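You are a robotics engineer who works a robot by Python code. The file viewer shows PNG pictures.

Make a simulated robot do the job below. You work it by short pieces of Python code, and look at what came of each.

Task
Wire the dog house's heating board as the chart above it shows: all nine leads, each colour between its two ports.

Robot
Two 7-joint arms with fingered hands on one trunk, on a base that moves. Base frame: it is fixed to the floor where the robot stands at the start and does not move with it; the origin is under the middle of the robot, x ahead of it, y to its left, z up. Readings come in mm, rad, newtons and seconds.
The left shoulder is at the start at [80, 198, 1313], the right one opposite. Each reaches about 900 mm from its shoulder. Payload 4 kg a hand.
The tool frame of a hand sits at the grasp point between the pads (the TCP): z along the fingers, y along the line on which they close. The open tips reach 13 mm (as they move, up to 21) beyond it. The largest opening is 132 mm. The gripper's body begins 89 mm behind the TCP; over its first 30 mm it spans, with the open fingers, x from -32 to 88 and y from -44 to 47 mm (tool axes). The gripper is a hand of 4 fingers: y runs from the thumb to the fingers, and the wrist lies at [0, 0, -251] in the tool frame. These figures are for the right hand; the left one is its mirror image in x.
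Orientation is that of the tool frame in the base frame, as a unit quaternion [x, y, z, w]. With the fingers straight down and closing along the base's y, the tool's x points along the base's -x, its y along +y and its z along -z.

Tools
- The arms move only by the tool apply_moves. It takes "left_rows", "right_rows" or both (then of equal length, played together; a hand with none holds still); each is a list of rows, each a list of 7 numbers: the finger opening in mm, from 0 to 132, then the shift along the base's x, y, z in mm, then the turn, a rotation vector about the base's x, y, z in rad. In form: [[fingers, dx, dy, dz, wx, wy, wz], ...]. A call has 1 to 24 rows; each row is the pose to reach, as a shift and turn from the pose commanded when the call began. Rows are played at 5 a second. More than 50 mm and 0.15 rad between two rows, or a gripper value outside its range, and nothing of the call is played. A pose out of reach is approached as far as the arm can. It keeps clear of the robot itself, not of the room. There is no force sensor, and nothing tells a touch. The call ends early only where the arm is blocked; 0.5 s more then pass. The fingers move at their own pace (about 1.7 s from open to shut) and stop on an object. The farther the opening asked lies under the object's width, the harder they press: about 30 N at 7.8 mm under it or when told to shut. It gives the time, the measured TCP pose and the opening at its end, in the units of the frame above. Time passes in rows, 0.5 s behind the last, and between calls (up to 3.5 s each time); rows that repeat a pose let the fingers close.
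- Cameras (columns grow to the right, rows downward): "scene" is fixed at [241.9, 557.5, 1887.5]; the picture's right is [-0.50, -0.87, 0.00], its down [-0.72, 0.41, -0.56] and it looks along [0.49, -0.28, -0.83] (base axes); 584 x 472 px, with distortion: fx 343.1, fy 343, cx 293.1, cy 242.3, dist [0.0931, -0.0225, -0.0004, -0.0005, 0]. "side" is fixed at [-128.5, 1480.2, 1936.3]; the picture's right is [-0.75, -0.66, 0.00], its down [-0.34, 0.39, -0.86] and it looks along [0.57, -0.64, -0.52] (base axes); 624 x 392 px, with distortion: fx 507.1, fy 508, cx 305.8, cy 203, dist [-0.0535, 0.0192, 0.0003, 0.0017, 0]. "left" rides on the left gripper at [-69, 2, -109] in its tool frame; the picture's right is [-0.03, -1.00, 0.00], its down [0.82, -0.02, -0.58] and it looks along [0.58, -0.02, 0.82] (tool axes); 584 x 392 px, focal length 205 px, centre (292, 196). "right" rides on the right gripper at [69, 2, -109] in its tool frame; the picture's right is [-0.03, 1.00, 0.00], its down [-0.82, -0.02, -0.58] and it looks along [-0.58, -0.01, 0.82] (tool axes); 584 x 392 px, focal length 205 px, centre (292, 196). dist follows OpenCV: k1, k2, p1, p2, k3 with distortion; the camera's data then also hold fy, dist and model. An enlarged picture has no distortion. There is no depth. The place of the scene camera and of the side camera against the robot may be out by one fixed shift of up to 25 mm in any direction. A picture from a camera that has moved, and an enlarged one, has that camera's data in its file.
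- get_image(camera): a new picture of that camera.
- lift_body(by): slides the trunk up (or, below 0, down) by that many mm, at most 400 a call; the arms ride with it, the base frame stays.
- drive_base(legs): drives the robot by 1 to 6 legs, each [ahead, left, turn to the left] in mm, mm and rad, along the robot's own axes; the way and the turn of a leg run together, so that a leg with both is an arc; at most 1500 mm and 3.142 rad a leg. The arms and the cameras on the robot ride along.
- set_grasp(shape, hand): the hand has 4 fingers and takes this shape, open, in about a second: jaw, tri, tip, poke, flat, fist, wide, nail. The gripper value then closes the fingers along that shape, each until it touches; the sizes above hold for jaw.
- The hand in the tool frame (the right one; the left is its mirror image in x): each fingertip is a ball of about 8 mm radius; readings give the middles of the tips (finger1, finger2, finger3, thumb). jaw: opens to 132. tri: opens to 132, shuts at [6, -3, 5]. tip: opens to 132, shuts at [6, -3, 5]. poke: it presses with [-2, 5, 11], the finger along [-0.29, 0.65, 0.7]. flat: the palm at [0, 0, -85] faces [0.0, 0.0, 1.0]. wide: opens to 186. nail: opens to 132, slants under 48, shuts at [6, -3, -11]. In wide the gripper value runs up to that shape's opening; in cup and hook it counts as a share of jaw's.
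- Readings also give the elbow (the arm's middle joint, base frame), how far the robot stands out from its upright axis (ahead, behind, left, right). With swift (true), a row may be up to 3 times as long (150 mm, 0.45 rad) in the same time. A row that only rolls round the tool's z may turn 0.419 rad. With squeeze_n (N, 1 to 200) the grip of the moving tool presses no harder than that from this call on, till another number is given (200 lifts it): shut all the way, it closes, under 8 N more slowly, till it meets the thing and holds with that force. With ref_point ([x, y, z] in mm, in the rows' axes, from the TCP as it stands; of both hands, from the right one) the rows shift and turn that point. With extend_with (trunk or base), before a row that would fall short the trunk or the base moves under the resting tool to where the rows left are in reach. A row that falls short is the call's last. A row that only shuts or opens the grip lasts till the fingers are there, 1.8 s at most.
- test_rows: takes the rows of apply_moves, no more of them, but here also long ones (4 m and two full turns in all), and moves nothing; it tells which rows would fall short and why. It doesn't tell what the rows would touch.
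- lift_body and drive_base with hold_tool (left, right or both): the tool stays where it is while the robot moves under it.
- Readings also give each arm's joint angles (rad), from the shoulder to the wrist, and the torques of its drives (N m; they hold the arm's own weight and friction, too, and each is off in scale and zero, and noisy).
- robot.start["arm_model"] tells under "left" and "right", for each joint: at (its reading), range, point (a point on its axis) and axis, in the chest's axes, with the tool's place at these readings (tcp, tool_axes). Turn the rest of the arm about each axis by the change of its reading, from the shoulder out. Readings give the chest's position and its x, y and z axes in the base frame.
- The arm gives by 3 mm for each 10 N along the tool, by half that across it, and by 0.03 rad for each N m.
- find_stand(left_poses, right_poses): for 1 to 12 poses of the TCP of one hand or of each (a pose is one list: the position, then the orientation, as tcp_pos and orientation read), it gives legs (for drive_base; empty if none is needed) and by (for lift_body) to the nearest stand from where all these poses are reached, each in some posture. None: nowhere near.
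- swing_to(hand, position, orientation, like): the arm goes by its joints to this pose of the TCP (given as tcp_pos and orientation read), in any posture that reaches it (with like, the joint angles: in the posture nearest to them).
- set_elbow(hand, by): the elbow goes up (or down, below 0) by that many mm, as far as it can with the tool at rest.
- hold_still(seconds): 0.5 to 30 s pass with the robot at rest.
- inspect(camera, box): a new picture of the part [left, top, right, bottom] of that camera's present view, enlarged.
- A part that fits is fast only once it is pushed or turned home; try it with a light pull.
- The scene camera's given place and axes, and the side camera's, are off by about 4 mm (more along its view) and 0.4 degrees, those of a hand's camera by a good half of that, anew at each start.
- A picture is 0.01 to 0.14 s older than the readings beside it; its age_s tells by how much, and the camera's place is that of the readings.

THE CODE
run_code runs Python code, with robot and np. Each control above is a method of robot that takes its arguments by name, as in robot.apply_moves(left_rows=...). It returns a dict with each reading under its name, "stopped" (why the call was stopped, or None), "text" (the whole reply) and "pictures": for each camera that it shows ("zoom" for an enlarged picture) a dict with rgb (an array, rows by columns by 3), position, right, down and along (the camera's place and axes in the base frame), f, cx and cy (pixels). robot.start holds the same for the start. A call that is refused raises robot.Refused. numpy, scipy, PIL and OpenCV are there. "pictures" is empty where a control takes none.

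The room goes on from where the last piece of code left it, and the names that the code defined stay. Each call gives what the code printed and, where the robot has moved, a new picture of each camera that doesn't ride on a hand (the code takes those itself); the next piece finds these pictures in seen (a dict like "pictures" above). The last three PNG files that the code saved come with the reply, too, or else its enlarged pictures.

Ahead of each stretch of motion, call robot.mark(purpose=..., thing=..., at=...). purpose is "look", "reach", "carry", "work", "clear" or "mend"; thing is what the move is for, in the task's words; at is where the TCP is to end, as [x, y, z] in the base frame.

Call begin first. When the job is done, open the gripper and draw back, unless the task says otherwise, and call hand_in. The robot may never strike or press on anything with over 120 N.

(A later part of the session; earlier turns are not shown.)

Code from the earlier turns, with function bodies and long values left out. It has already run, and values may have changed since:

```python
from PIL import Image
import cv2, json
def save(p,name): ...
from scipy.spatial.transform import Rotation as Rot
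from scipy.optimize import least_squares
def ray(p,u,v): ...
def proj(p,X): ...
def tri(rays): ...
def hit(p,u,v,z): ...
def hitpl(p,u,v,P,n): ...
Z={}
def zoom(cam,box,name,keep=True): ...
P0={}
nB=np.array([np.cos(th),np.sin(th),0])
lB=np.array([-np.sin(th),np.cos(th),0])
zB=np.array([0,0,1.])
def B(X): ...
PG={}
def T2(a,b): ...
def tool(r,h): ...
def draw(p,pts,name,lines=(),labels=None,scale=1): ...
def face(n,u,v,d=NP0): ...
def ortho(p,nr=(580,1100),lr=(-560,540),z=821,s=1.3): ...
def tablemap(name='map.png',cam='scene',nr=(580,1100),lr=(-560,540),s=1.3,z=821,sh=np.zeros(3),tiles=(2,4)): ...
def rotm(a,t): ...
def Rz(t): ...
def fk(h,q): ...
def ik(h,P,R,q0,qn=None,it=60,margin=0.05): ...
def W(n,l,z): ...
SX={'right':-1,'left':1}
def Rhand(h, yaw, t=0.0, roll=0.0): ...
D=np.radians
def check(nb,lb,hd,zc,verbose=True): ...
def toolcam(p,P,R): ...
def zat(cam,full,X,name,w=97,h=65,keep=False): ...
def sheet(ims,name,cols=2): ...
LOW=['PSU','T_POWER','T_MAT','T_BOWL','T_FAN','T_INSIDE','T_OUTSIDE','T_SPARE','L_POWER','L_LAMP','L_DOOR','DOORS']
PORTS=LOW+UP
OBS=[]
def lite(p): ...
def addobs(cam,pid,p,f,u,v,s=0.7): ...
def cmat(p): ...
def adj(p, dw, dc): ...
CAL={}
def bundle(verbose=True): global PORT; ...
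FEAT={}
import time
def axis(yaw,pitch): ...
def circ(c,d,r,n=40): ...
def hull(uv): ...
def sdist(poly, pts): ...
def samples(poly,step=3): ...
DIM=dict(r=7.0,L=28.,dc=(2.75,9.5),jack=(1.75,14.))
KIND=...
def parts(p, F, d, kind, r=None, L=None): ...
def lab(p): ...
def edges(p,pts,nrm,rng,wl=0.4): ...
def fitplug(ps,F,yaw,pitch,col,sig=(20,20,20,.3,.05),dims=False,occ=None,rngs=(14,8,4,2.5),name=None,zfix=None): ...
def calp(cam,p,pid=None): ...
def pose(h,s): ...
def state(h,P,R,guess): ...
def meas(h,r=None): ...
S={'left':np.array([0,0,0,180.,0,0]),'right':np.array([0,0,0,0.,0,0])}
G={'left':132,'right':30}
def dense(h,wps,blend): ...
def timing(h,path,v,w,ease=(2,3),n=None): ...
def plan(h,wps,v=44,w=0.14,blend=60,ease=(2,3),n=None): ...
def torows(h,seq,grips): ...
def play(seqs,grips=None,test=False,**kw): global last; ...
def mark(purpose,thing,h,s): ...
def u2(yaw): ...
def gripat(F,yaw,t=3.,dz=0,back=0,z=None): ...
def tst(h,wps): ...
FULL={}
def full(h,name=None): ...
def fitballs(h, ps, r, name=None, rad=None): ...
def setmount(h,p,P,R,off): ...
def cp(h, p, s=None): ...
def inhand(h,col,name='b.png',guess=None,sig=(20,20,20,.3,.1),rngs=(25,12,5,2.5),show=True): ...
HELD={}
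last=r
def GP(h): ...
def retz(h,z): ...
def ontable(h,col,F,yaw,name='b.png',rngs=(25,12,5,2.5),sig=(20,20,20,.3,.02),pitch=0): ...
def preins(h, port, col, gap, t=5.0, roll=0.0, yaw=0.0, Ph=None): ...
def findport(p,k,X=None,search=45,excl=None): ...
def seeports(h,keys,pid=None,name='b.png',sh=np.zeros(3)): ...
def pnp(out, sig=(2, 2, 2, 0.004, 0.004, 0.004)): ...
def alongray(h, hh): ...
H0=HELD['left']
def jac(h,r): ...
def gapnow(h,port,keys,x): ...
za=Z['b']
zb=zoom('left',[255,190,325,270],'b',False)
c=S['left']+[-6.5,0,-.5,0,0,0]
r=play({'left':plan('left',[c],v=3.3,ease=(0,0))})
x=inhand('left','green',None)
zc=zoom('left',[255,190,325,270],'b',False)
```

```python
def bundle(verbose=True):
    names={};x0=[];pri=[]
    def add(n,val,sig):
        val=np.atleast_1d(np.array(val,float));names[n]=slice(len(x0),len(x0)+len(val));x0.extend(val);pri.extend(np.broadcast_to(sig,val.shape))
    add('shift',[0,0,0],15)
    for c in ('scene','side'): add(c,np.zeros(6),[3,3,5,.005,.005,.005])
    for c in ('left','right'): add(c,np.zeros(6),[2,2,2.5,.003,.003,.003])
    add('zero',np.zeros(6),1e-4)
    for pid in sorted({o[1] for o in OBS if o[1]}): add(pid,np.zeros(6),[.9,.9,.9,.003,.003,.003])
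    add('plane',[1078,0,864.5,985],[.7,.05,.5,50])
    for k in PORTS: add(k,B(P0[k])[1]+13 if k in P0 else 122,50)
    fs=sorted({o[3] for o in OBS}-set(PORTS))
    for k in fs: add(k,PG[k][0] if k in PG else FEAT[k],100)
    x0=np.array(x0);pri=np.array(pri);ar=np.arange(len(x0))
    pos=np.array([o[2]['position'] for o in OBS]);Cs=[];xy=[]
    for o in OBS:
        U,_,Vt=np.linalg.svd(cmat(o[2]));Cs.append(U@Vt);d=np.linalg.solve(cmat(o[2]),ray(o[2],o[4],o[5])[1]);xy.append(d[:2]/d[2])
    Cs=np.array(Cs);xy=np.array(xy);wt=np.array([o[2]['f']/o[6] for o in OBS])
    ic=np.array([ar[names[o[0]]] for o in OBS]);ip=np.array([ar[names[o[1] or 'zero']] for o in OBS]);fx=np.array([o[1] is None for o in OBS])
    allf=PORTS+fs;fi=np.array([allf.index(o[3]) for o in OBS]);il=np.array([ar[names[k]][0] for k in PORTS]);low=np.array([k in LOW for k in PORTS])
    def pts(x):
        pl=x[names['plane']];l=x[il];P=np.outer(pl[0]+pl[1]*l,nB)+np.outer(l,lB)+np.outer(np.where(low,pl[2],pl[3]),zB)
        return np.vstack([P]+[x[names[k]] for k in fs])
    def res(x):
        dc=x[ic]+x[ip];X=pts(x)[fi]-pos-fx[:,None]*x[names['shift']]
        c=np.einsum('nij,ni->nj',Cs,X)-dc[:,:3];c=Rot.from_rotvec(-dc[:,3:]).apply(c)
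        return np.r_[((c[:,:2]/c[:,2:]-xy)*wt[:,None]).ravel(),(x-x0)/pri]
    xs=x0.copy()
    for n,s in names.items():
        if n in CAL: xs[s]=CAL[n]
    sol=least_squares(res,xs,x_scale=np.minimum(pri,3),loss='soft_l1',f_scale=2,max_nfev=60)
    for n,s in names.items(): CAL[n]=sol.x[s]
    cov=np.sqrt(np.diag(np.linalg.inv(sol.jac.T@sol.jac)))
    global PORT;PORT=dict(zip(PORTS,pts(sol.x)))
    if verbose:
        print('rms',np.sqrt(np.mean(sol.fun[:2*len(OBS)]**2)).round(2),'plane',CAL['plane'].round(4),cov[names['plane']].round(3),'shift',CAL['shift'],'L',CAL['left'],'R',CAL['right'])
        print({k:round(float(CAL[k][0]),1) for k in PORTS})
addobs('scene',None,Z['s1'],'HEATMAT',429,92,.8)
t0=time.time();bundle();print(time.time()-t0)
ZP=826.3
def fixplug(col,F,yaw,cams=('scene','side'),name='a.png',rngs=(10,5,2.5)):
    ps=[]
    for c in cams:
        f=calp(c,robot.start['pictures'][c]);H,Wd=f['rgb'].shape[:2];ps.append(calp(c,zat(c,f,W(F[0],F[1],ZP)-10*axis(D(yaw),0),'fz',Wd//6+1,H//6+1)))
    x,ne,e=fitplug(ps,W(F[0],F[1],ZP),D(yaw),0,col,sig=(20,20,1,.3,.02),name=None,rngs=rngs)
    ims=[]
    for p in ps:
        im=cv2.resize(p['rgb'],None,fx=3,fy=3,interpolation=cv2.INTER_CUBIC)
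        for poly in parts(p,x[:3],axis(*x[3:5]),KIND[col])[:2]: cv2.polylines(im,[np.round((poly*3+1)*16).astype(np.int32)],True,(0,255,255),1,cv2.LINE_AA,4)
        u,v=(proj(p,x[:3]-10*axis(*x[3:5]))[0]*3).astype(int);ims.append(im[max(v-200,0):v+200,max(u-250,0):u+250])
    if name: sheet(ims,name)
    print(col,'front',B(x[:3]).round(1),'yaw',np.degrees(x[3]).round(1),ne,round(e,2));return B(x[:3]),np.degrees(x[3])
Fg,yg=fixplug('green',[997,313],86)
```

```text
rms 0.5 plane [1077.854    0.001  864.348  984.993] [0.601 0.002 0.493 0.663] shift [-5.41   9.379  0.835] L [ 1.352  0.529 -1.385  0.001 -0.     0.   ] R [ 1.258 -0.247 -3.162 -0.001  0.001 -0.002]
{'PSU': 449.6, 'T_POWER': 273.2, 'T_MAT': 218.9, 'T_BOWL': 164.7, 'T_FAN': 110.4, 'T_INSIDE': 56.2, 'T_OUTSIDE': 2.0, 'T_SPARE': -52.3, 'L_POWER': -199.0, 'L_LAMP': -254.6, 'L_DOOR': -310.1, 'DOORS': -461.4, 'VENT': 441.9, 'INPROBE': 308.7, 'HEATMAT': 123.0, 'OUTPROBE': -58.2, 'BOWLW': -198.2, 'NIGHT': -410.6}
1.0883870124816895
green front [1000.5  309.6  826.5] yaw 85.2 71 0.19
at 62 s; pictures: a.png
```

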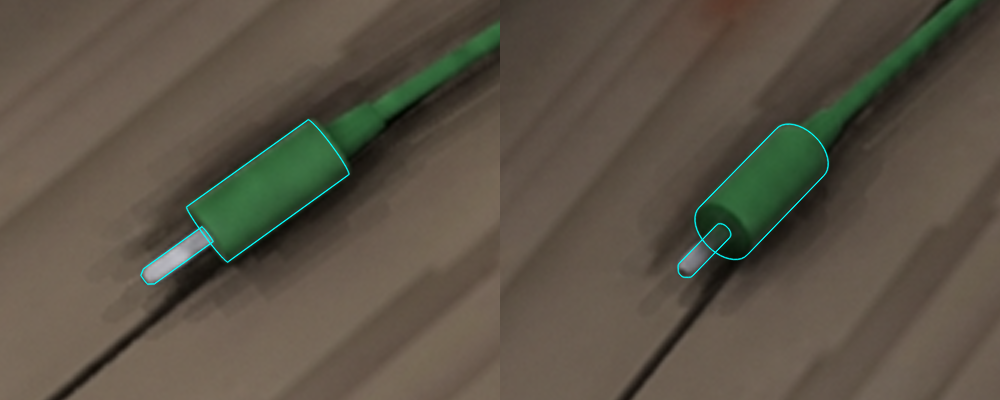

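```python
NF=1077.9
DEV=[(394,500,848,928),(389,493,967,1094),(269,347,967,1065),(-88,311,846,948),(22,222,963,1083),(-98,-19,967,1072),(-259,-137,967,1087),(-351,-160,844,935),(-472,-346,967,1090),(-505,-418,845,934)]
INS={}
def handpts(h,w):
    sx=-SX[h];L=[]
    for x in (18,-18):
        for s in (1,-1):
            ch=np.array([[x,s*(w/2+8),-11.4,8],[x,s*(w/2+28),-18,9.5],[x,s*(w/2*.8+47),-49,11.5],[x,s*33,-85,12]])
            for a,b in zip(ch,ch[1:]): L+=[('finger',*(a+(b-a)*t)) for t in (0,.33,.66,1)]
    L+=[('palm',x,y,z,12) for x in(-22,22) for y in(-35,0,35) for z in(-98,-115)]
    L+=[('ring',0,0,z,37) for z in(-150,-175)]+[('link6',0,0,z,47) for z in(-200,-225,-250,-275)]
    L+=[('box',-41,0,z,8) for z in(-117,-130,-143)]+[('cam',75,2,-114,19)]
    A=np.array([l[1:] for l in L],float);A[:,0]*=sx;return [l[0] for l in L],A
def clearance(h,seq,w,skip=()):
    nm,A=handpts(h,w);res={}
    for i,s in enumerate(seq):
        P,R=pose(h,s);X=B(P+A[:,:3]@R.T);obs_={}
        def boxd(lo,hi): return np.linalg.norm(np.maximum(np.maximum(np.array(lo)-X,X-np.array(hi)),0),axis=1)
        obs_['device']=np.min([boxd([NF,d[0],d[2]],[NF+60,d[1],d[3]]) for d in DEV],0)
        obs_['board']=boxd([NF+42,-600,800],[NF+90,600,1500])
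        obs_['stub']=np.min([boxd([NF-22,l,1025],[NF,l,1025])-5 for l in(308.7,-58.2)]+[np.linalg.norm(X-[NF+6,-410.6,1037],axis=1)-23,boxd([NF-5,-214,1022],[NF,-182,1054])],0)
        ks=[k for k in INS if k not in skip]
        if ks: obs_['plug']=np.min([boxd(B(PORT[k])-[36,0,0],B(PORT[k]))-6.5 for k in ks],0)
        for k,d in obs_.items():
            d=d-A[:,3];j=d.argmin()
            if k not in res or d[j]<res[k][0]: res[k]=(round(d[j],1),nm[j],i)
    print('clear:',{k:(float(v[0]),v[1],v[2]) for k,v in res.items() if v[0]<40})
INS['T_OUTSIDE']='green'
GR=20.
def hover(F,yaw,dz=26): return gripat(F,yaw,t=1,z=ZP+2+dz)
hv=hover(Fg,yg);s0=S['left'].copy()
seq=plan('left',[s0+[-14,0,30,0,0,0],[992,90,900,25,3,0],[988,270,880,80,1,0],hv],blend=50,v=38)
clearance('left',seq,22,skip=['T_OUTSIDE']);clearance('left',[hv-[0,0,28,0,0,0]],22);print(len(seq))
mark('clear','green lead, first plug','left',s0+[-14,0,30,0,0,0])
r=play({'left':np.array([s0+[1,0,0,0,0,0]])},{'left':22})
mark('reach','green lead, second plug','left',hv)
r=play({'left':seq})
F,yw=ontable('left','green',Fg,yg,name='a.png')
def portzoom(k,cam,name,w=None):
    f=calp(cam,robot.start['pictures'][cam]);H,Wd=f['rgb'].shape[:2];return calp(cam,zat(cam,f,PORT[k]-15*nB,name,Wd//6+1,H//6+1))
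full('left','left.png')
```

```text
clear: {'device': (12.0, 'finger', 13), 'stub': (21.4, 'link6', 13)}
clear: {'device': (12.0, 'finger', 0), 'stub': (20.0, 'link6', 0)}
14
t 63.4 left 1 rows; cmd [1058.1    2.8  867.3   -0.6    5.     0. ] meas-cmd [ 0.1 -0.2 -1.  -0.2  0.1  0.1] grip 20.9 q [-0.305, 0.663, 0.433, 0.562, 0.592, -1.911, -0.661] elbow [ 723.   97. 1117.]
t 67.4 left 14 rows; cmd [998.9 289.7 854.3  85.2   1.    0. ] meas-cmd [ 0.4 -1.5 -0.5 -0.3  0.2 -0.2] grip 21.3 q [0.166, 0.358, 0.806, 0.503, 0.661, -2.037, 0.426] elbow [ 689.  215. 1099.]
plug front [999.15 309.57 826.39] yaw,pitch [85.27 -0.6 ] 163 0.16
at 67 s; pictures: scene, side, a.png, left.png
```

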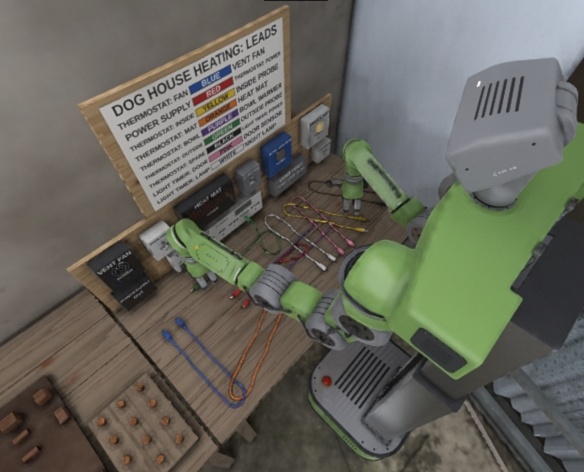

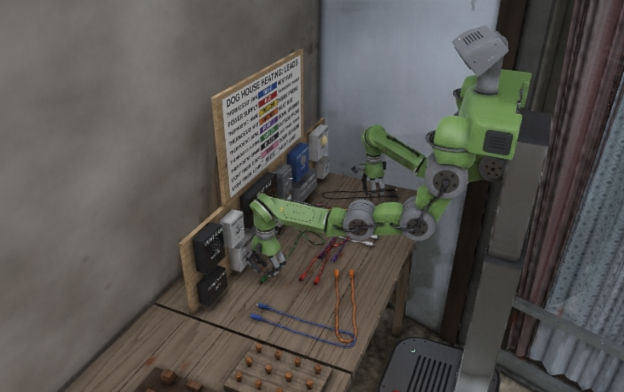

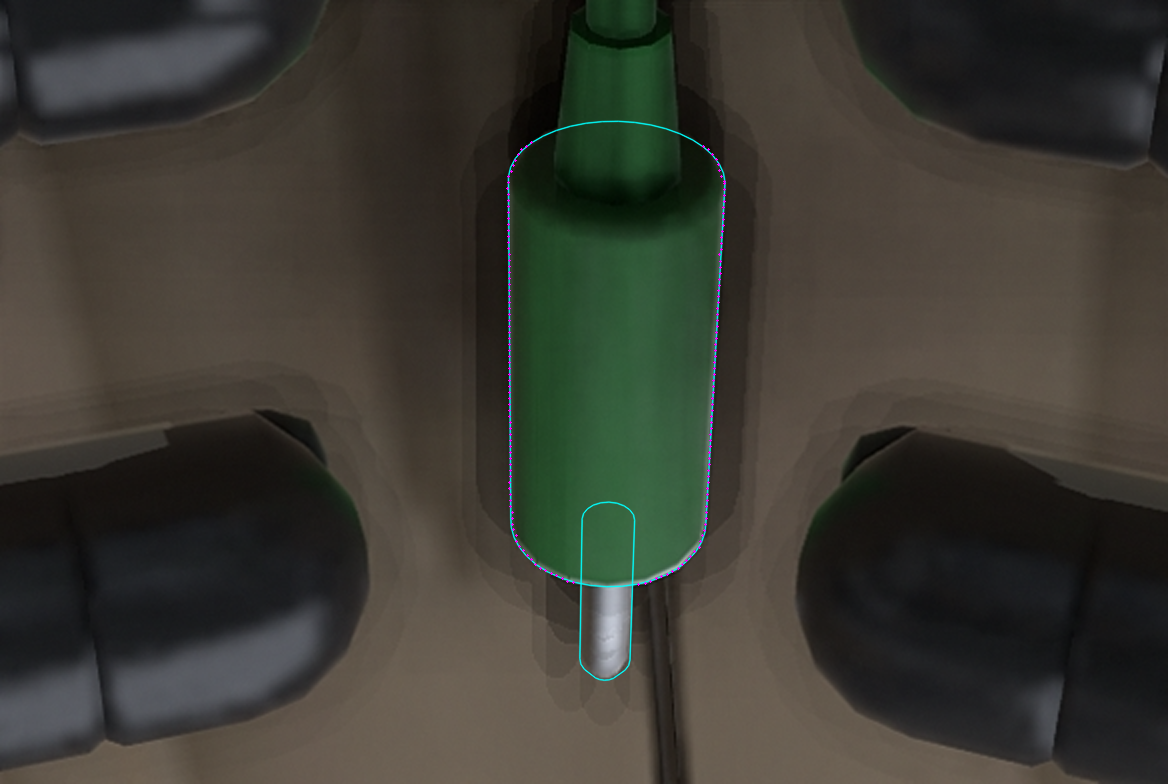

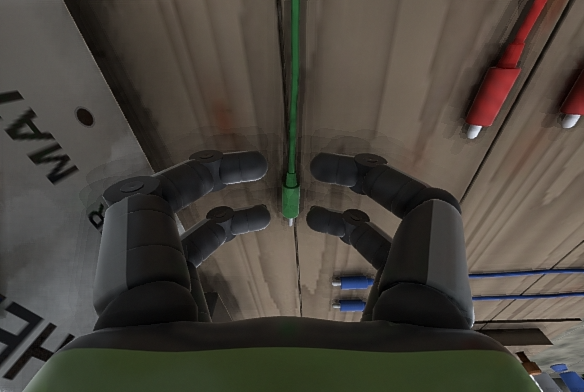

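```python
def seated(k,col,name=None,cams=('scene','side')):
    ims=[]
    for c in cams:
        p=portzoom(k,c,'fz');im=cv2.resize(p['rgb'],None,fx=3,fy=3,interpolation=cv2.INTER_CUBIC);raw=im.copy()
        poly=parts(p,PORT[k],nB,KIND[col])[0];cv2.polylines(im,[np.round((poly*3+1)*16).astype(np.int32)],True,(0,255,255),1,cv2.LINE_AA,4)
        u,v=(proj(p,PORT[k]-14*nB)[0]*3).astype(int);ims+=[raw[v-130:v+130,u-150:u+150],im[v-130:v+130,u-150:u+150]]
    if name: sheet(ims,name,4)
    return ims
seated('T_OUTSIDE','green','c.png')
def pick(h,col,F,yw,thing,t=1.,press=2.5,sq=10,dwell=5,z=None,name='a.png'):
    g=gripat(F,yw,t=t,z=(F[2] if z is None else z)+1.5+36*np.sin(D(t))-press)
    mark('reach',thing,h,g)
    down=plan(h,[g],v=14,ease=(1,2));seq=np.vstack([down]+[down[-1:]]*(dwell+1))
    r=play({h:seq},{h:[G[h]]*(len(down)+1)+[0]*dwell},squeeze_n=sq);print(r[h+'_fingertips'],r[h+'_joint torques'])
    return inhand(h,col,name,guess=(GP(h)+np.array([SX[h]*GR,0,2.6]),np.array([SX[h]*np.cos(D(t)),0,np.sin(D(t))])))
x=pick('left','green',F,yw,'green lead, second plug')
```

```text
t 69.8 left 9 rows; cmd [997.5 289.6 826.   85.3   1.    0. ] meas-cmd [ 1.1 -0.7  3.5 -0.3  0.1 -0.3] grip 3.7 q [0.168, 0.372, 0.738, 0.503, 0.62, -1.953, 0.382] elbow [ 693.  217. 1092.]
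[[-18.0, 6.8, -9.8], [17.7, 12.3, -11.0], [17.6, -15.1, -11.5], [-18.4, -8.2, -9.6]] [0.12, 15.97, 7.95, 3.8, -0.16, -0.4, 0.02]
front [998.33 309.98 823.17] yaw,pitch [86.85  0.34] | in hand: g 20.34, axis off pinch (y,z) [-0.28  2.97] dir [ 1.    -0.028  0.011] 122 0.28
at 70 s; pictures: scene, side, c.png, a.png
```

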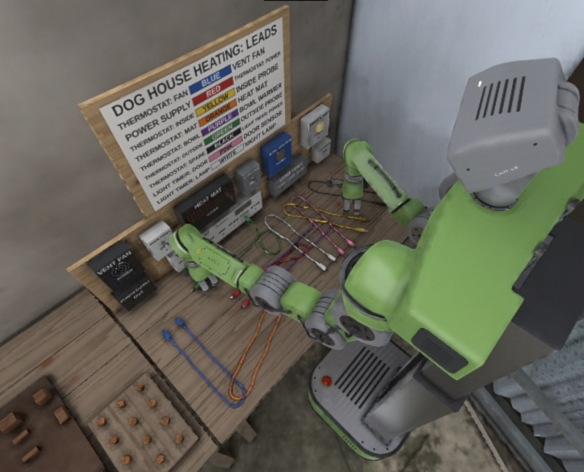

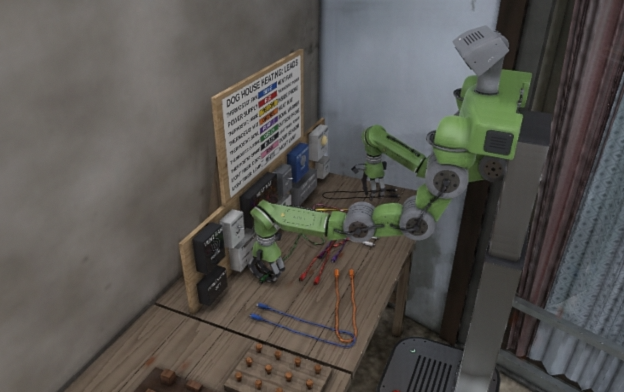

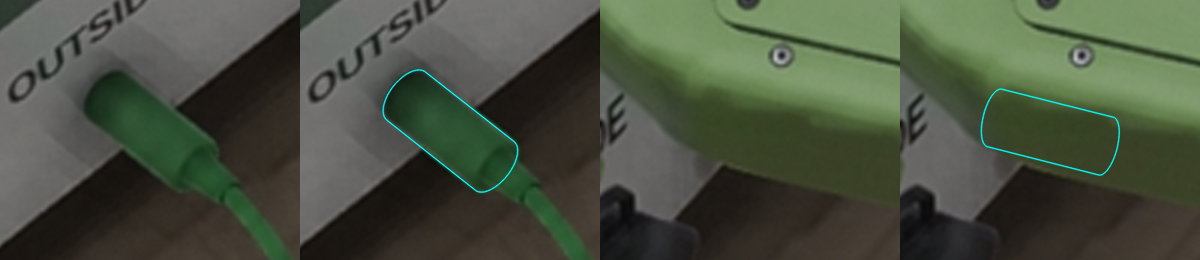

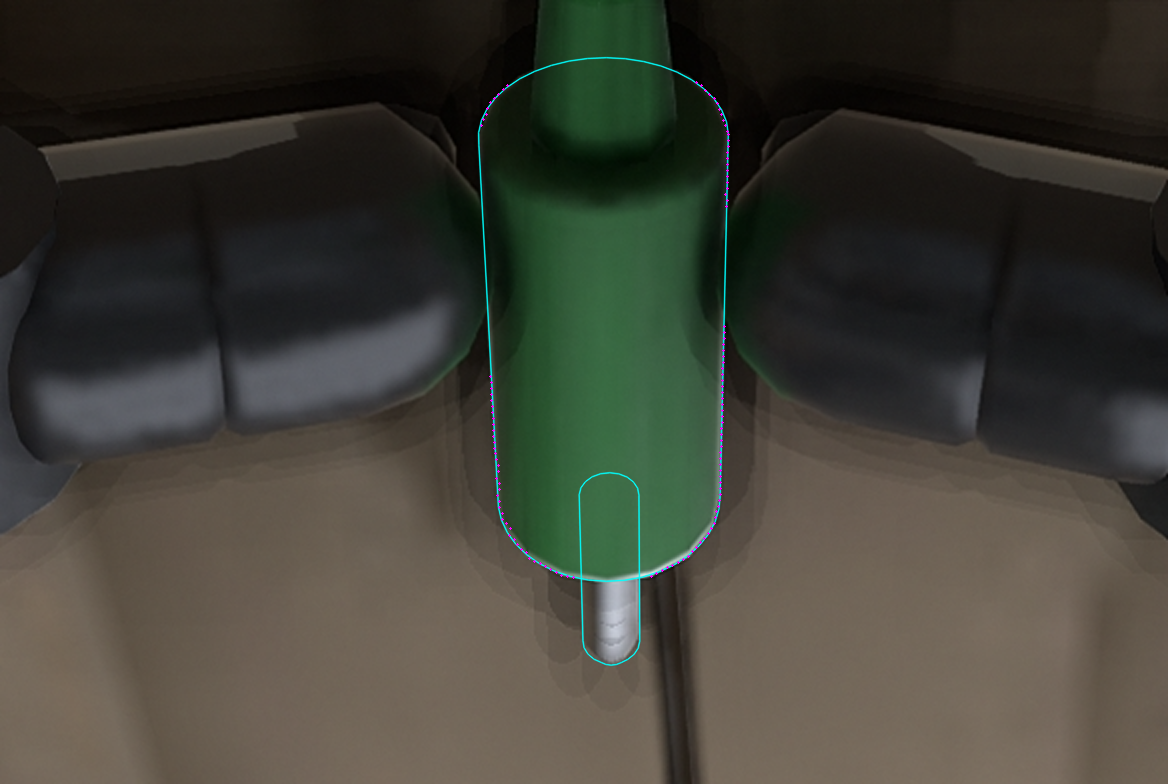

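```python
def padgap(h):
    f=last[h+'_fingertips'];fr=[t for t in f if t[0]*SX[h]>0];return round(abs(fr[0][1]-fr[1][1]),1)
print(padgap('left'))
r=robot.hold_still(seconds=0.5);last=r;print(r['t'],r['left_fingertips'],r['left_grip_width'])
x=inhand('left','green','a.png')
```

```text
27.4
70.3 [[-18.2, 6.3, -11.7], [18.0, 10.5, -11.6], [17.4, -12.1, -11.5], [-18.8, -8.3, -12.6]] 4.5
front [998.82 309.71 824.18] yaw,pitch [86.26 -0.8 ] | in hand: g 20.14, axis off pinch (y,z) [0.01 1.55] dir [ 0.999 -0.017  0.031] 88 0.23
at 70 s; pictures: scene, side, a.png
```

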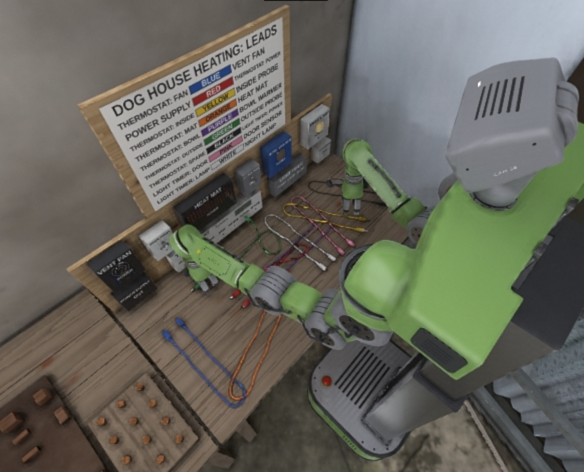

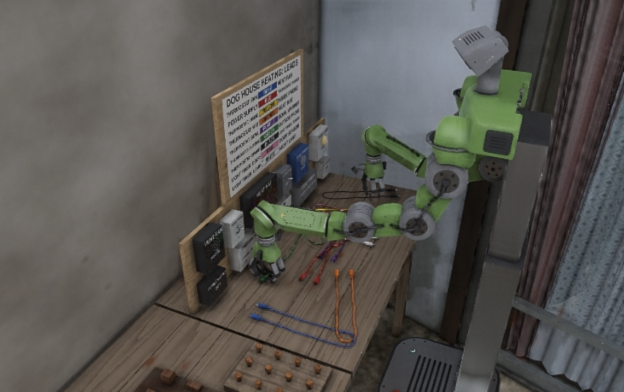

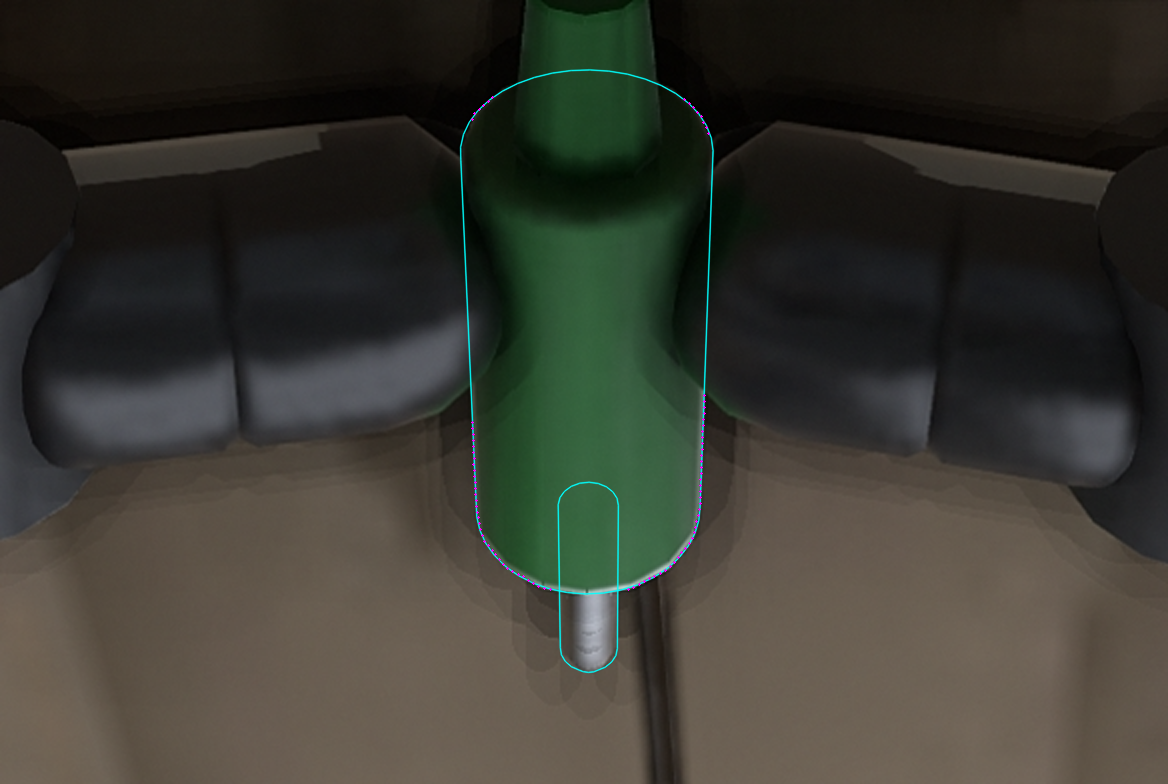

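```python
def settle(h,hh=1.9,dz=None):
    Ft,dt=HELD[h];dt=np.array([dt[0],dt[1],dt[2] if dz is None else dz]);HELD[h]=(Ft,dt/np.linalg.norm(dt));alongray(h,hh)
def carry(h,wps,v=38,blend=60,lift=(4,9,16),w=0.14):
    s0=S[h].copy();first=np.array([s0+[0,0,z,0,0,0] for z in lift]);S[h]=first[-1]
    try: rest=plan(h,wps,v=v,blend=blend,ease=(1.6,3),w=w)
    finally: S[h]=s0
    return np.vstack([first,rest])
settle('left',dz=0.02)
pi_=preins('left','OUTPROBE','green',12,t=3,yaw=-1)
seq=carry('left',[[988,280,890,80,1,0],[975,60,975,20,3,0],[995,-55,987,0,3,0],pi_]);clearance('left',seq,8);print(len(seq),pi_)
mark('carry','green lead, second plug to OUTSIDE PROBE: OUT','left',pi_)
r=play({'left':seq});print(padgap('left'))
x=inhand('left','green','a.png');full('left','left.png')
```

```text
clear: {'device': (18.9, 'finger', 0), 'stub': (20.4, 'link6', 1)}
17 [1031.533  -58.206  985.785   -1.       3.       0.   ]
t 75.1 left 17 rows; cmd [1031.5  -58.2  985.8   -1.     3.     0. ] meas-cmd [-1.2 -1.  -1.7 -0.2  0.1  0.1] grip 3.6 q [-0.419, 0.674, 0.752, 0.435, 0.796, -2.271, -0.354] elbow [ 717.   63. 1174.]
22.6
front [1054.08  -58.03  982.81] yaw,pitch [0.42 4.57] | in hand: g 22.24, axis off pinch (y,z) [-0.02  4.76] dir [ 0.999 -0.025 -0.027] 88 0.36
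at 75 s; pictures: scene, side, a.png, left.png
```

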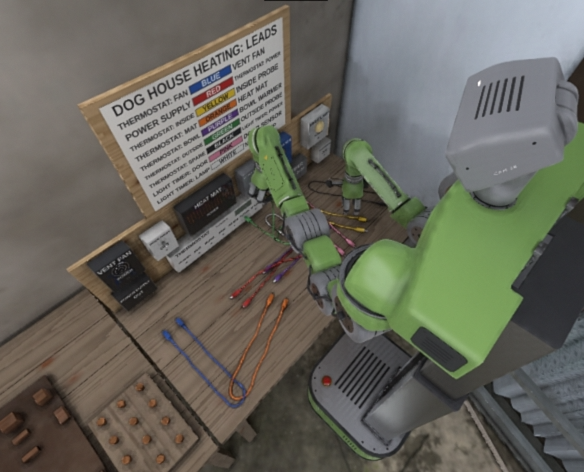

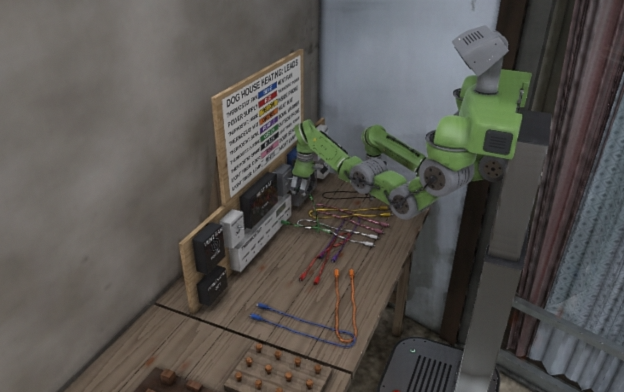

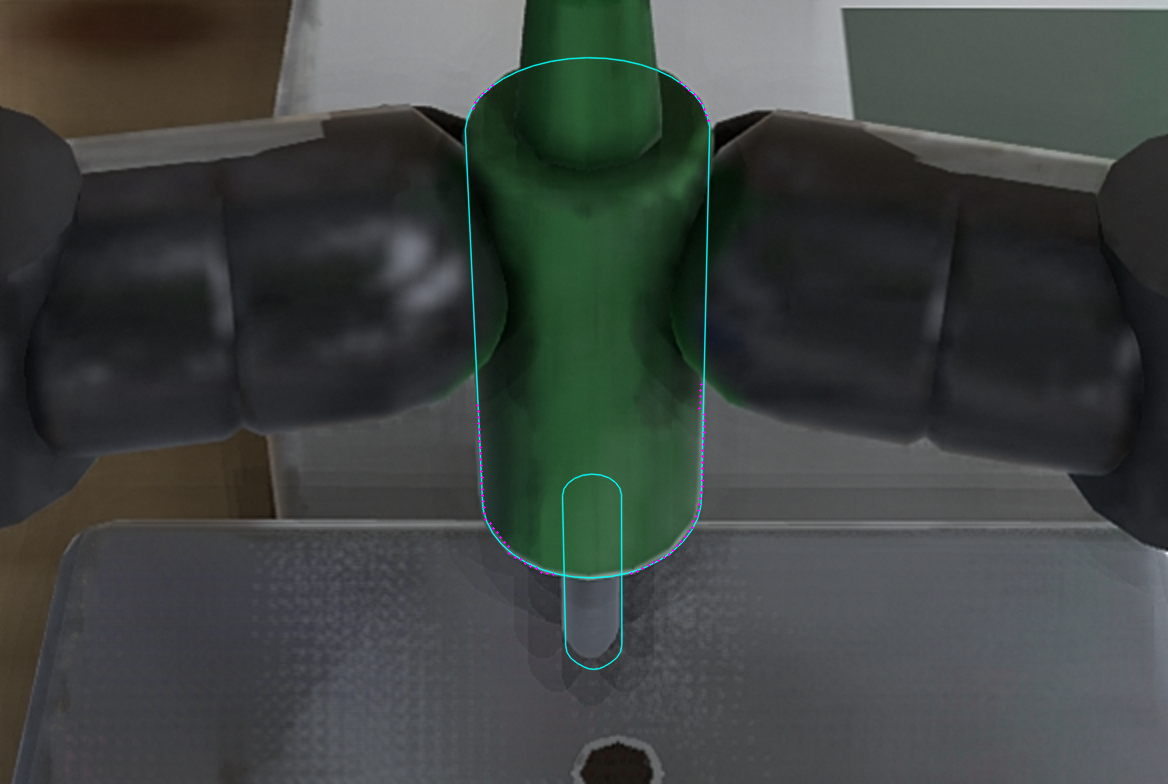

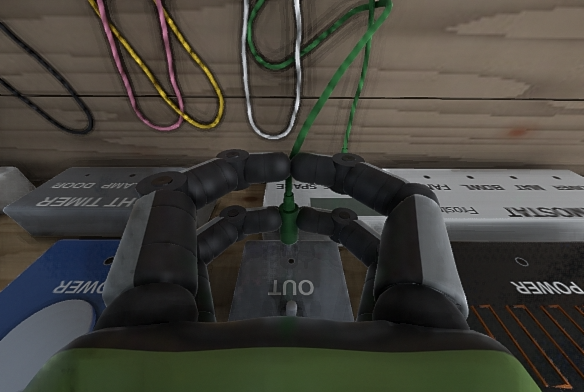

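```python
HH={'left':2.0,'right':2.0}
def inhand2(h,col,name='a.png',hs=.3,ps=.03,pit0=None,hh=None,usepin=True,rngs=(20,10,5,2.5)):
    P,R=pose(h,S[h]);f=cp(h,full(h));Ft,dt=HELD[h];sx=SX[h];kind=KIND[col]
    zp=cp(h,zat(h,f,P+R@(Ft-4*dt),'zp'))
    def mk(y):
        d=np.array([sx,y[3],y[4]]);d/=np.linalg.norm(d);return GP(h)+[0,y[1],y[2]]+y[0]*d,d
    rel=Ft-GP(h);g=rel@dt;o=rel-g*dt;x=np.array([g,o[1],HH[h] if hh is None else hh,dt[1],dt[2] if pit0 is None else pit0]);x0=x.copy();sg=np.array([5,5,hs,.2,ps])
    pr=lambda y:parts(zp,P+R@mk(y)[0],R@mk(y)[1],kind)
    occ=[]
    for t in last[h+'_fingertips']:
        c=P+R@np.array(t);occ.append(hull(proj(zp,circ(c,(c-zp['position'])/np.linalg.norm(c-zp['position']),9.3))))
    wl=1. if col in('black','white') else .3
    for rng in rngs:
        body,pin,rel=pr(x);s,nm=samples(body);ok=(sdist(pin,s)>3)&(sdist(rel,s)>2)
        for o in occ: ok&=sdist(o,s)>2
        e,k,g=edges(zp,s,nm,rng,wl);E=e[ok&k]
        s,nm=samples(pin,1.5);e,k,g=edges(zp,s,nm,min(rng,6),1.);E2=e[k&(sdist(body,s)>4)&usepin&(rng<15)]
        res=lambda y:np.r_[sdist(pr(y)[0],E)/2,sdist(pr(y)[1],E2)/2 if len(E2) else [],(y-x0)/sg]
        sol=least_squares(res,x,x_scale=[1,1,1,.03,.03],loss='cauchy',f_scale=max(.8,rng/8),max_nfev=30);x=sol.x
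    HELD[h]=mk(x);Fw=P+R@HELD[h][0];d=B(R@HELD[h][1])
    print('held g %.2f y %.2f h %.2f dir %s | front %s yaw %.2f pitch %.2f | n %d+%d err %.2f'%(x[0],x[1],x[2],HELD[h][1].round(3),B(Fw).round(2),np.degrees(np.arctan2(d[1],d[0])),np.degrees(np.arcsin(d[2])),len(E),len(E2),2*np.median(np.abs(sol.fun[:len(E)]))))
    im=cv2.resize(zp['rgb'],None,fx=2,fy=2,interpolation=cv2.INTER_CUBIC)
    for poly in pr(x)[:2]: cv2.polylines(im,[np.round((poly*2+.5)*16).astype(np.int32)],True,(0,255,255),1,cv2.LINE_AA,4)
    for u,v in np.vstack([E,E2]): cv2.circle(im,(int(round(u*2+.5)),int(round(v*2+.5))),1,(255,0,255),-1)
    if name: Image.fromarray(im[:,250:920]).save(name)
    return Fw
inhand2('left','green',pit0=.02)
def visible(h):
    f=cp(h,FULL[h]);P,R=pose(h,S[h]);nm,A=handpts(h,6);X=P+A[:,:3]@R.T;out=[]
    for k in PORTS:
        if k in INS: continue
        d=PORT[k]-f['position'];L=np.linalg.norm(d);d/=L
        if d@f['along']<.3: continue
        u,v=proj(f,PORT[k])[0]
        if not(6<u<578 and 6<v<312): continue
        w=X-f['position'];t=w@d;dist=np.linalg.norm(w-t[:,None]*d,axis=1)-A[:,3]
        if min(dd for n_,dd in zip(nm,dist) if n_=='finger')>-1.5: out.append(k)
    return out
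print(visible('left'))
o=seeports('left',visible('left'),'l3');T=pnp(o,sig=(2,2,2,.004,.004,.004));print(B(T(PORT['OUTPROBE'])))
```

```text
held g 20.45 y -0.12 h 2.06 dir [ 0.999 -0.017  0.034] | front [1052.09  -58.1   984.11] yaw -0.02 pitch 1.07 | n 78+60 err 0.42
['T_POWER', 'T_MAT', 'T_BOWL', 'T_FAN', 'T_SPARE', 'L_LAMP', 'L_DOOR', 'HEATMAT', 'OUTPROBE']
T_POWER off [5.2 0.3] size 1.00 score 34 err 0.32
T_MAT off [6.5 0.5] size 1.00 score 38 err 0.30
T_BOWL off [6.9 0.6] size 1.00 score 41 err 0.28
T_FAN off [7.6 1.2] size 1.00 score 48 err 0.34
T_SPARE off [-21.1 -15.5] size 1.01 score 2 err 1.10
L_LAMP off [7.7 2.2] size 0.99 score 23 err 0.20
L_DOOR off [7.7 2.5] size 1.00 score 20 err 0.32
HEATMAT off [6.1 3. ] size 0.99 score 84 err 0.31
OUTPROBE off [14.  5.] size 0.99 score 52 err 0.31
pnp shift [1.69 1.89 0.91] turn [-0.001  0.006  0.   ] res px [ 0.  -0.2 -0.6 -0.2 -0.4 -0.1 -0.5 -0.4  0.4 -0.2  0.1 -0.2  0.7  0.6 -0.1  0.1]
[1078.902  -56.423  985.021]
at 75 s; pictures: a.png, b.png
```

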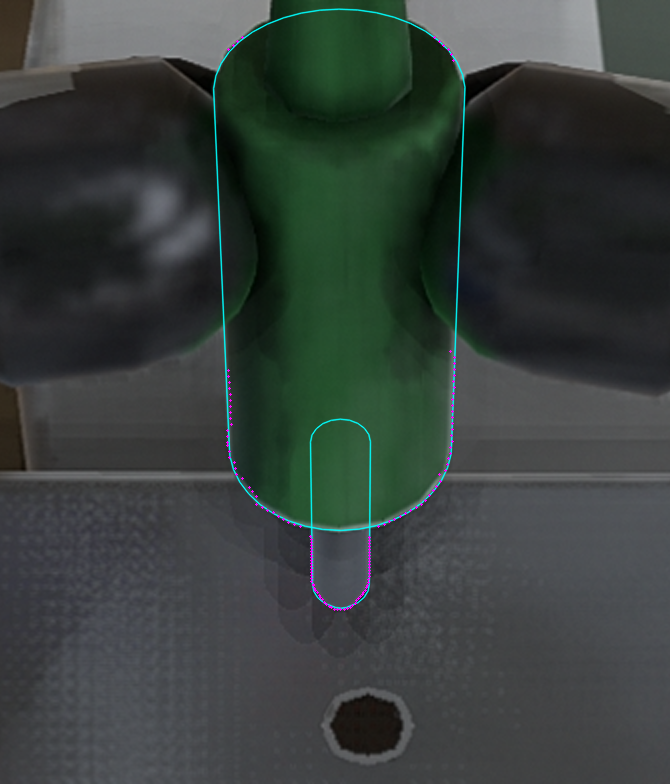

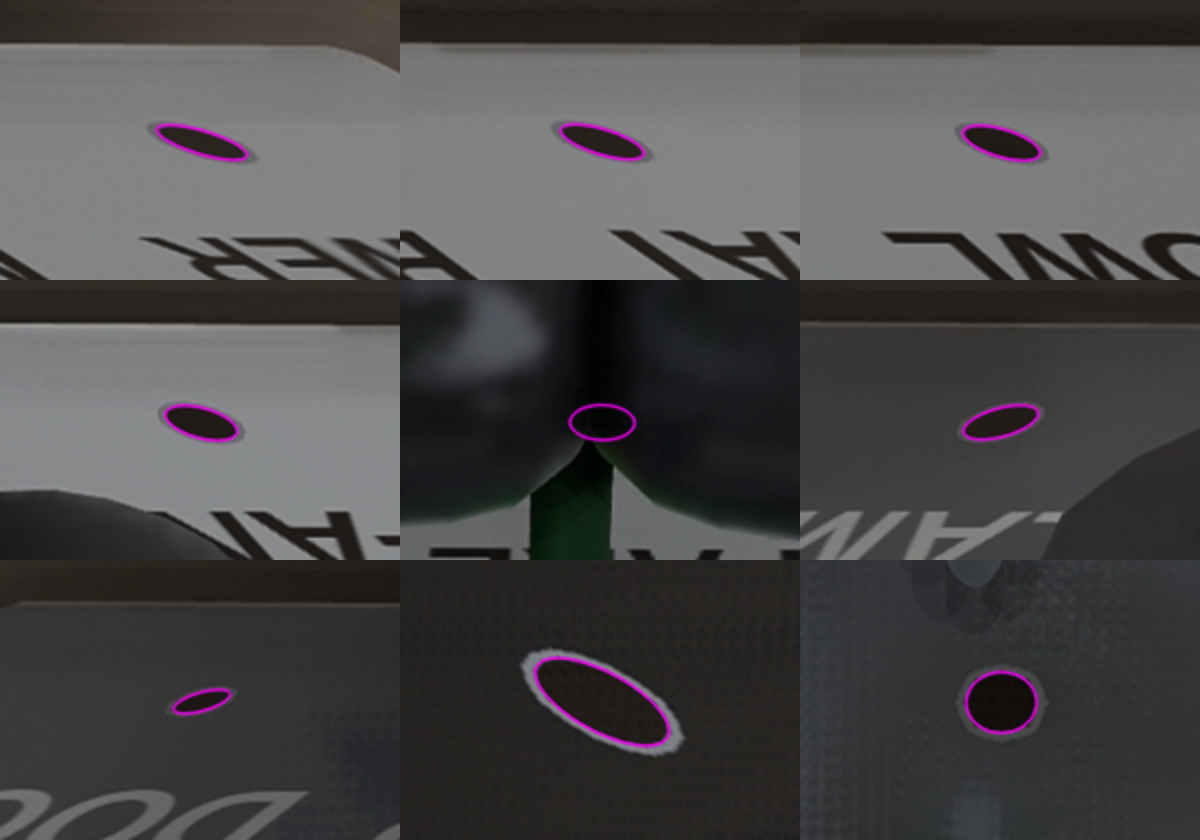

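```python
def insert(h,port,col,Ph,thing,over=3.5,extra=.5,t=None,stop=None):
    Ft,dt=HELD[h];pl=DIM[KIND[col]][1];s=S[h];t=s[4] if t is None else t;roll=s[5]
    f=lambda y:B(Rhand(h,D(y),D(t),D(roll))@dt)[1]
    yaw=s[3]-f(s[3])/((f(s[3]+.1)-f(s[3]))/.1)
    R=Rhand(h,D(yaw),D(t),D(roll));rel=Ft-GP(h);g=rel@dt;off=R@(rel-g*dt);d=R@dt
    mis=d-(d@nB)*nB;m=np.linalg.norm(mis)
    def at(depth,lev):
        tip=Ph+depth*nB+mis*1.5*(1-lev);dd=d*(1-lev)+nB*lev
        return np.r_[B(tip-(g+pl)*dd-off+lev*mis/max(m,.03)*extra),yaw,t,roll]
    gap=(Ph-(pose(h,s)[0]+pose(h,s)[1]@(Ft+pl*dt)))@nB
    st=[(-min(gap-3,7),0),(-3,0),(0,0),(2.5,0.1),(4.5,.6),(7,1)]+([(10.5,1)] if pl>12 else [])+[(pl,1),(pl+over,1)]
    if stop: st=[x for x in st if x[0]<=stop]
    seq=np.array([at(*x) for x in st]);print('gap %.1f misalign %.1f deg'%(gap,np.degrees(m)),'first step',(seq[0]-s).round(1));clearance(h,[at(pl,1)],6)
    mark('work',thing,h,seq[-1]);HOME[h]=at(pl,1)
    r=play({h:seq});print(r[h+'_joint torques'],'short of home by',round(HOME[h][0]-meas(h)[0],1));return r
HOME={}
def checkin(h,port,col,name='a.png',keys=None):
    P,R=pose(h,S[h]);Ft,dt=HELD[h];g=(Ft-GP(h))@dt;d=R.T@nB;HELD[h]=(Ft-g*dt+g*d,d)
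    Fw=inhand2(h,col,name,usepin=False,hs=.5,ps=.03)
    o=seeports(h,[k for k in (keys or visible(h)) if k!=port],None,name=None)
    if o:
        T=pnp(o,sig=(4,2,2,.003,.003,.003));print('front to port (n,l,z):',B(T(PORT[port])-Fw).round(2))
r=insert('left','OUTPROBE','green',T(PORT['OUTPROBE']),'green lead, second plug into OUTSIDE PROBE: OUT')
checkin('left','OUTPROBE','green')
```

```text
gap 12.8 misalign 1.1 deg first step [5.8 1.7 0.7 0.  0.  0. ]
clear: {'device': (7.6, 'palm', 0), 'board': (36.1, 'box', 0), 'stub': (25.4, 'finger', 0)}
t 77.4 left 9 rows; cmd [1061.8  -56.5  987.4   -1.     3.     0. ] meas-cmd [-4.1 -1.4 -0.7 -0.3  0.3  0.2] grip 3.7 q [-0.396, 0.869, 0.543, 0.379, 0.728, -2.161, -0.447] elbow [ 744.   61. 1192.]
[2.81, 29.66, 11.57, 6.77, -1.59, 1.06, -0.01] short of home by 0.6
held g 19.40 y 0.11 h 1.94 dir [ 0.998 -0.014  0.055] | front [1081.34  -56.7   985.42] yaw -0.15 pitch -0.13 | n 80+0 err 0.27
T_POWER off [-8.6  6.6] size 1.00 score 28 err 0.63
T_MAT off [-5.6  7.2] size 0.99 score 33 err 0.50
T_BOWL off [-3.8  9.3] size 1.00 score 36 err 0.46
T_FAN off [-1.1 10.7] size 1.00 score 39 err 0.31
T_INSIDE off [ 0.8 11.9] size 1.01 score 42 err 0.27
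T_SPARE off [22.6 -2.1] size 0.95 score 2 err 1.00
L_POWER off [ 9.3 18.2] size 0.99 score 27 err 0.23
L_LAMP off [12.7 19.6] size 0.99 score 16 err 0.18
L_DOOR off [14.8 20.7] size 0.99 score 17 err 0.43
HEATMAT off [-15.   14.6] size 0.98 score 72 err 0.36
BOWLW off [22.3 29.5] size 0.98 score 53 err 0.46
pnp shift [4.06 0.24 0.78] turn [-0.001  0.005  0.005] res px [ 0.7  0.5 -0.2 -0.2 -1.7 -0.2 -2.2 -0.1 -1.1  0.2 -1.8  0.3 -0.8  0.7  1.7  1.1  2.6 -1.8]
front to port (n,l,z): [ 0.08 -0.93 -0.17]
at 77 s; pictures: scene, side, a.png
```

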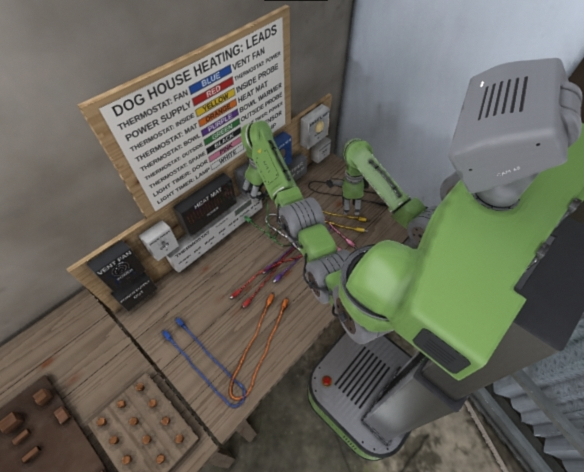

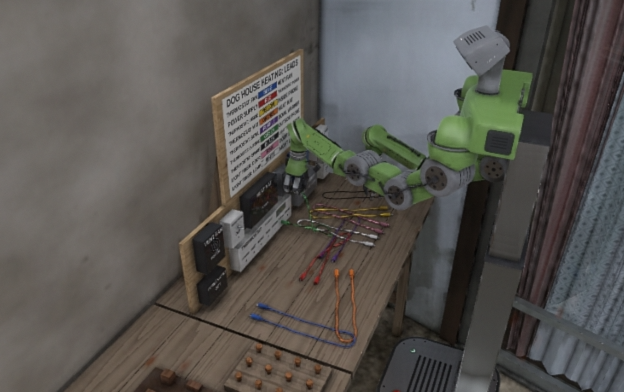

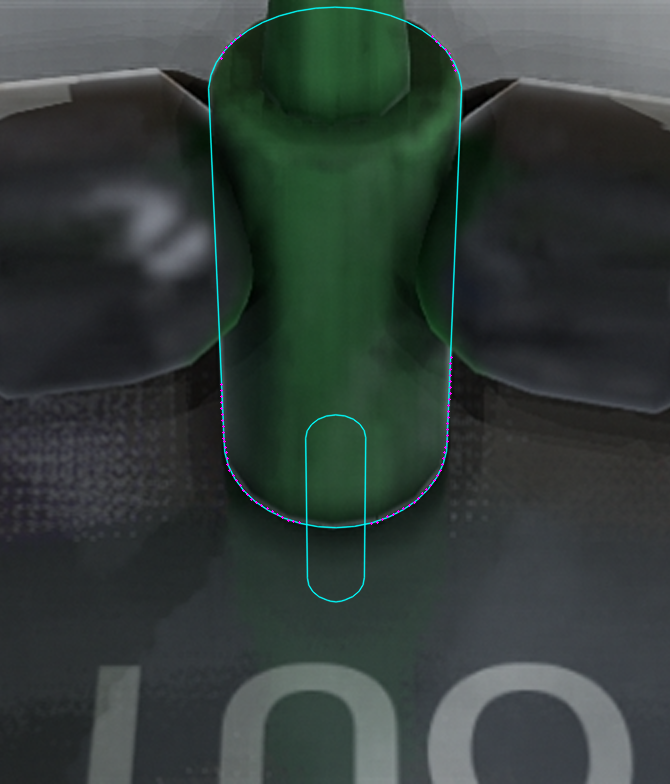

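```python
def pulltest(h,port,col):
    s=HOME[h]+[-2.2,0,0,0,0,0];r=play({h:np.array([(S[h]+s)/2,s])});print('torques',r[h+'_joint torques'],'hand against home',round(meas(h)[0]-HOME[h][0],1))
    checkin(h,port,col)
_see=seeports
def seeports(h,keys,pid=None,name='b.png',sh=np.zeros(3),quiet=True):
    import io,contextlib
    with contextlib.redirect_stdout(io.StringIO()) as f_: o=_see(h,keys,pid,name,sh)
    print('ports seen',list(o),'missed',[k for k in keys if k not in o]);return o
pulltest('left','OUTPROBE','green')
P,R=np.array([528.5,-3.3,987]),Rot.from_quat([0,1,0,0]).as_matrix()
for a,b in [((360,418),(535,348)),((350,487),(510,408)),((374,410),(566,334))]:
    X,e=tri([ray(calp('side',Z['g1']),a[0]/2-.25,a[1]/2-.25),ray(calp('scene',Z['g2']),b[0]/2-.25,b[1]/2-.25)]);print(R.T@(X-P),e)
Fr,yr=fixplug('red',[884.5,243],88,name='b.png')
```

```text
t 78.0 left 2 rows; cmd [1056.1  -56.5  987.4   -1.     3.     0. ] meas-cmd [ 0.5 -2.  -0.3 -0.1  0.4  0.1] grip 3.7 q [-0.398, 0.841, 0.578, 0.386, 0.738, -2.176, -0.433] elbow [ 745.   60. 1193.]
torques [0.4, 25.33, 10.32, 5.56, -0.49, -0.09, 0.04] hand against home -1.7
held g 20.10 y 0.09 h 1.95 dir [ 0.998 -0.014  0.059] | front [1076.34  -56.69  985.3 ] yaw -0.17 pitch -0.41 | n 78+0 err 0.24
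ports seen ['T_POWER', 'T_MAT', 'T_BOWL', 'T_FAN', 'T_INSIDE', 'L_POWER', 'L_LAMP', 'L_DOOR', 'HEATMAT', 'BOWLW'] missed ['T_SPARE']
pnp shift [-0.9   0.64  0.65] turn [0.    0.005 0.001] res px [ 1.5 -0.  -0.4  0.2 -0.8  0.4 -2.  -0.  -2.   0.1 -0.8  0.4 -1.8  0.2 -1.6  0.3  1.7  0.8  3.  -1.8]
front to port (n,l,z): [ 0.07 -0.76 -0.27]
[ -52.278    5.969 -138.226] [np.float64(0.301795673101616), np.float64(0.30179567310154953)]
[ -52.845    4.123 -105.322] [np.float64(0.47776600150468757), np.float64(0.47776600150463033)]
[ -52.565   -6.812 -136.863] [np.float64(0.5224206260483587), np.float64(0.5224206260480767)]
red front [884.5 244.4 826.1] yaw 88.3 65 0.31
at 78 s; pictures: scene, side, a.png, b.png
```

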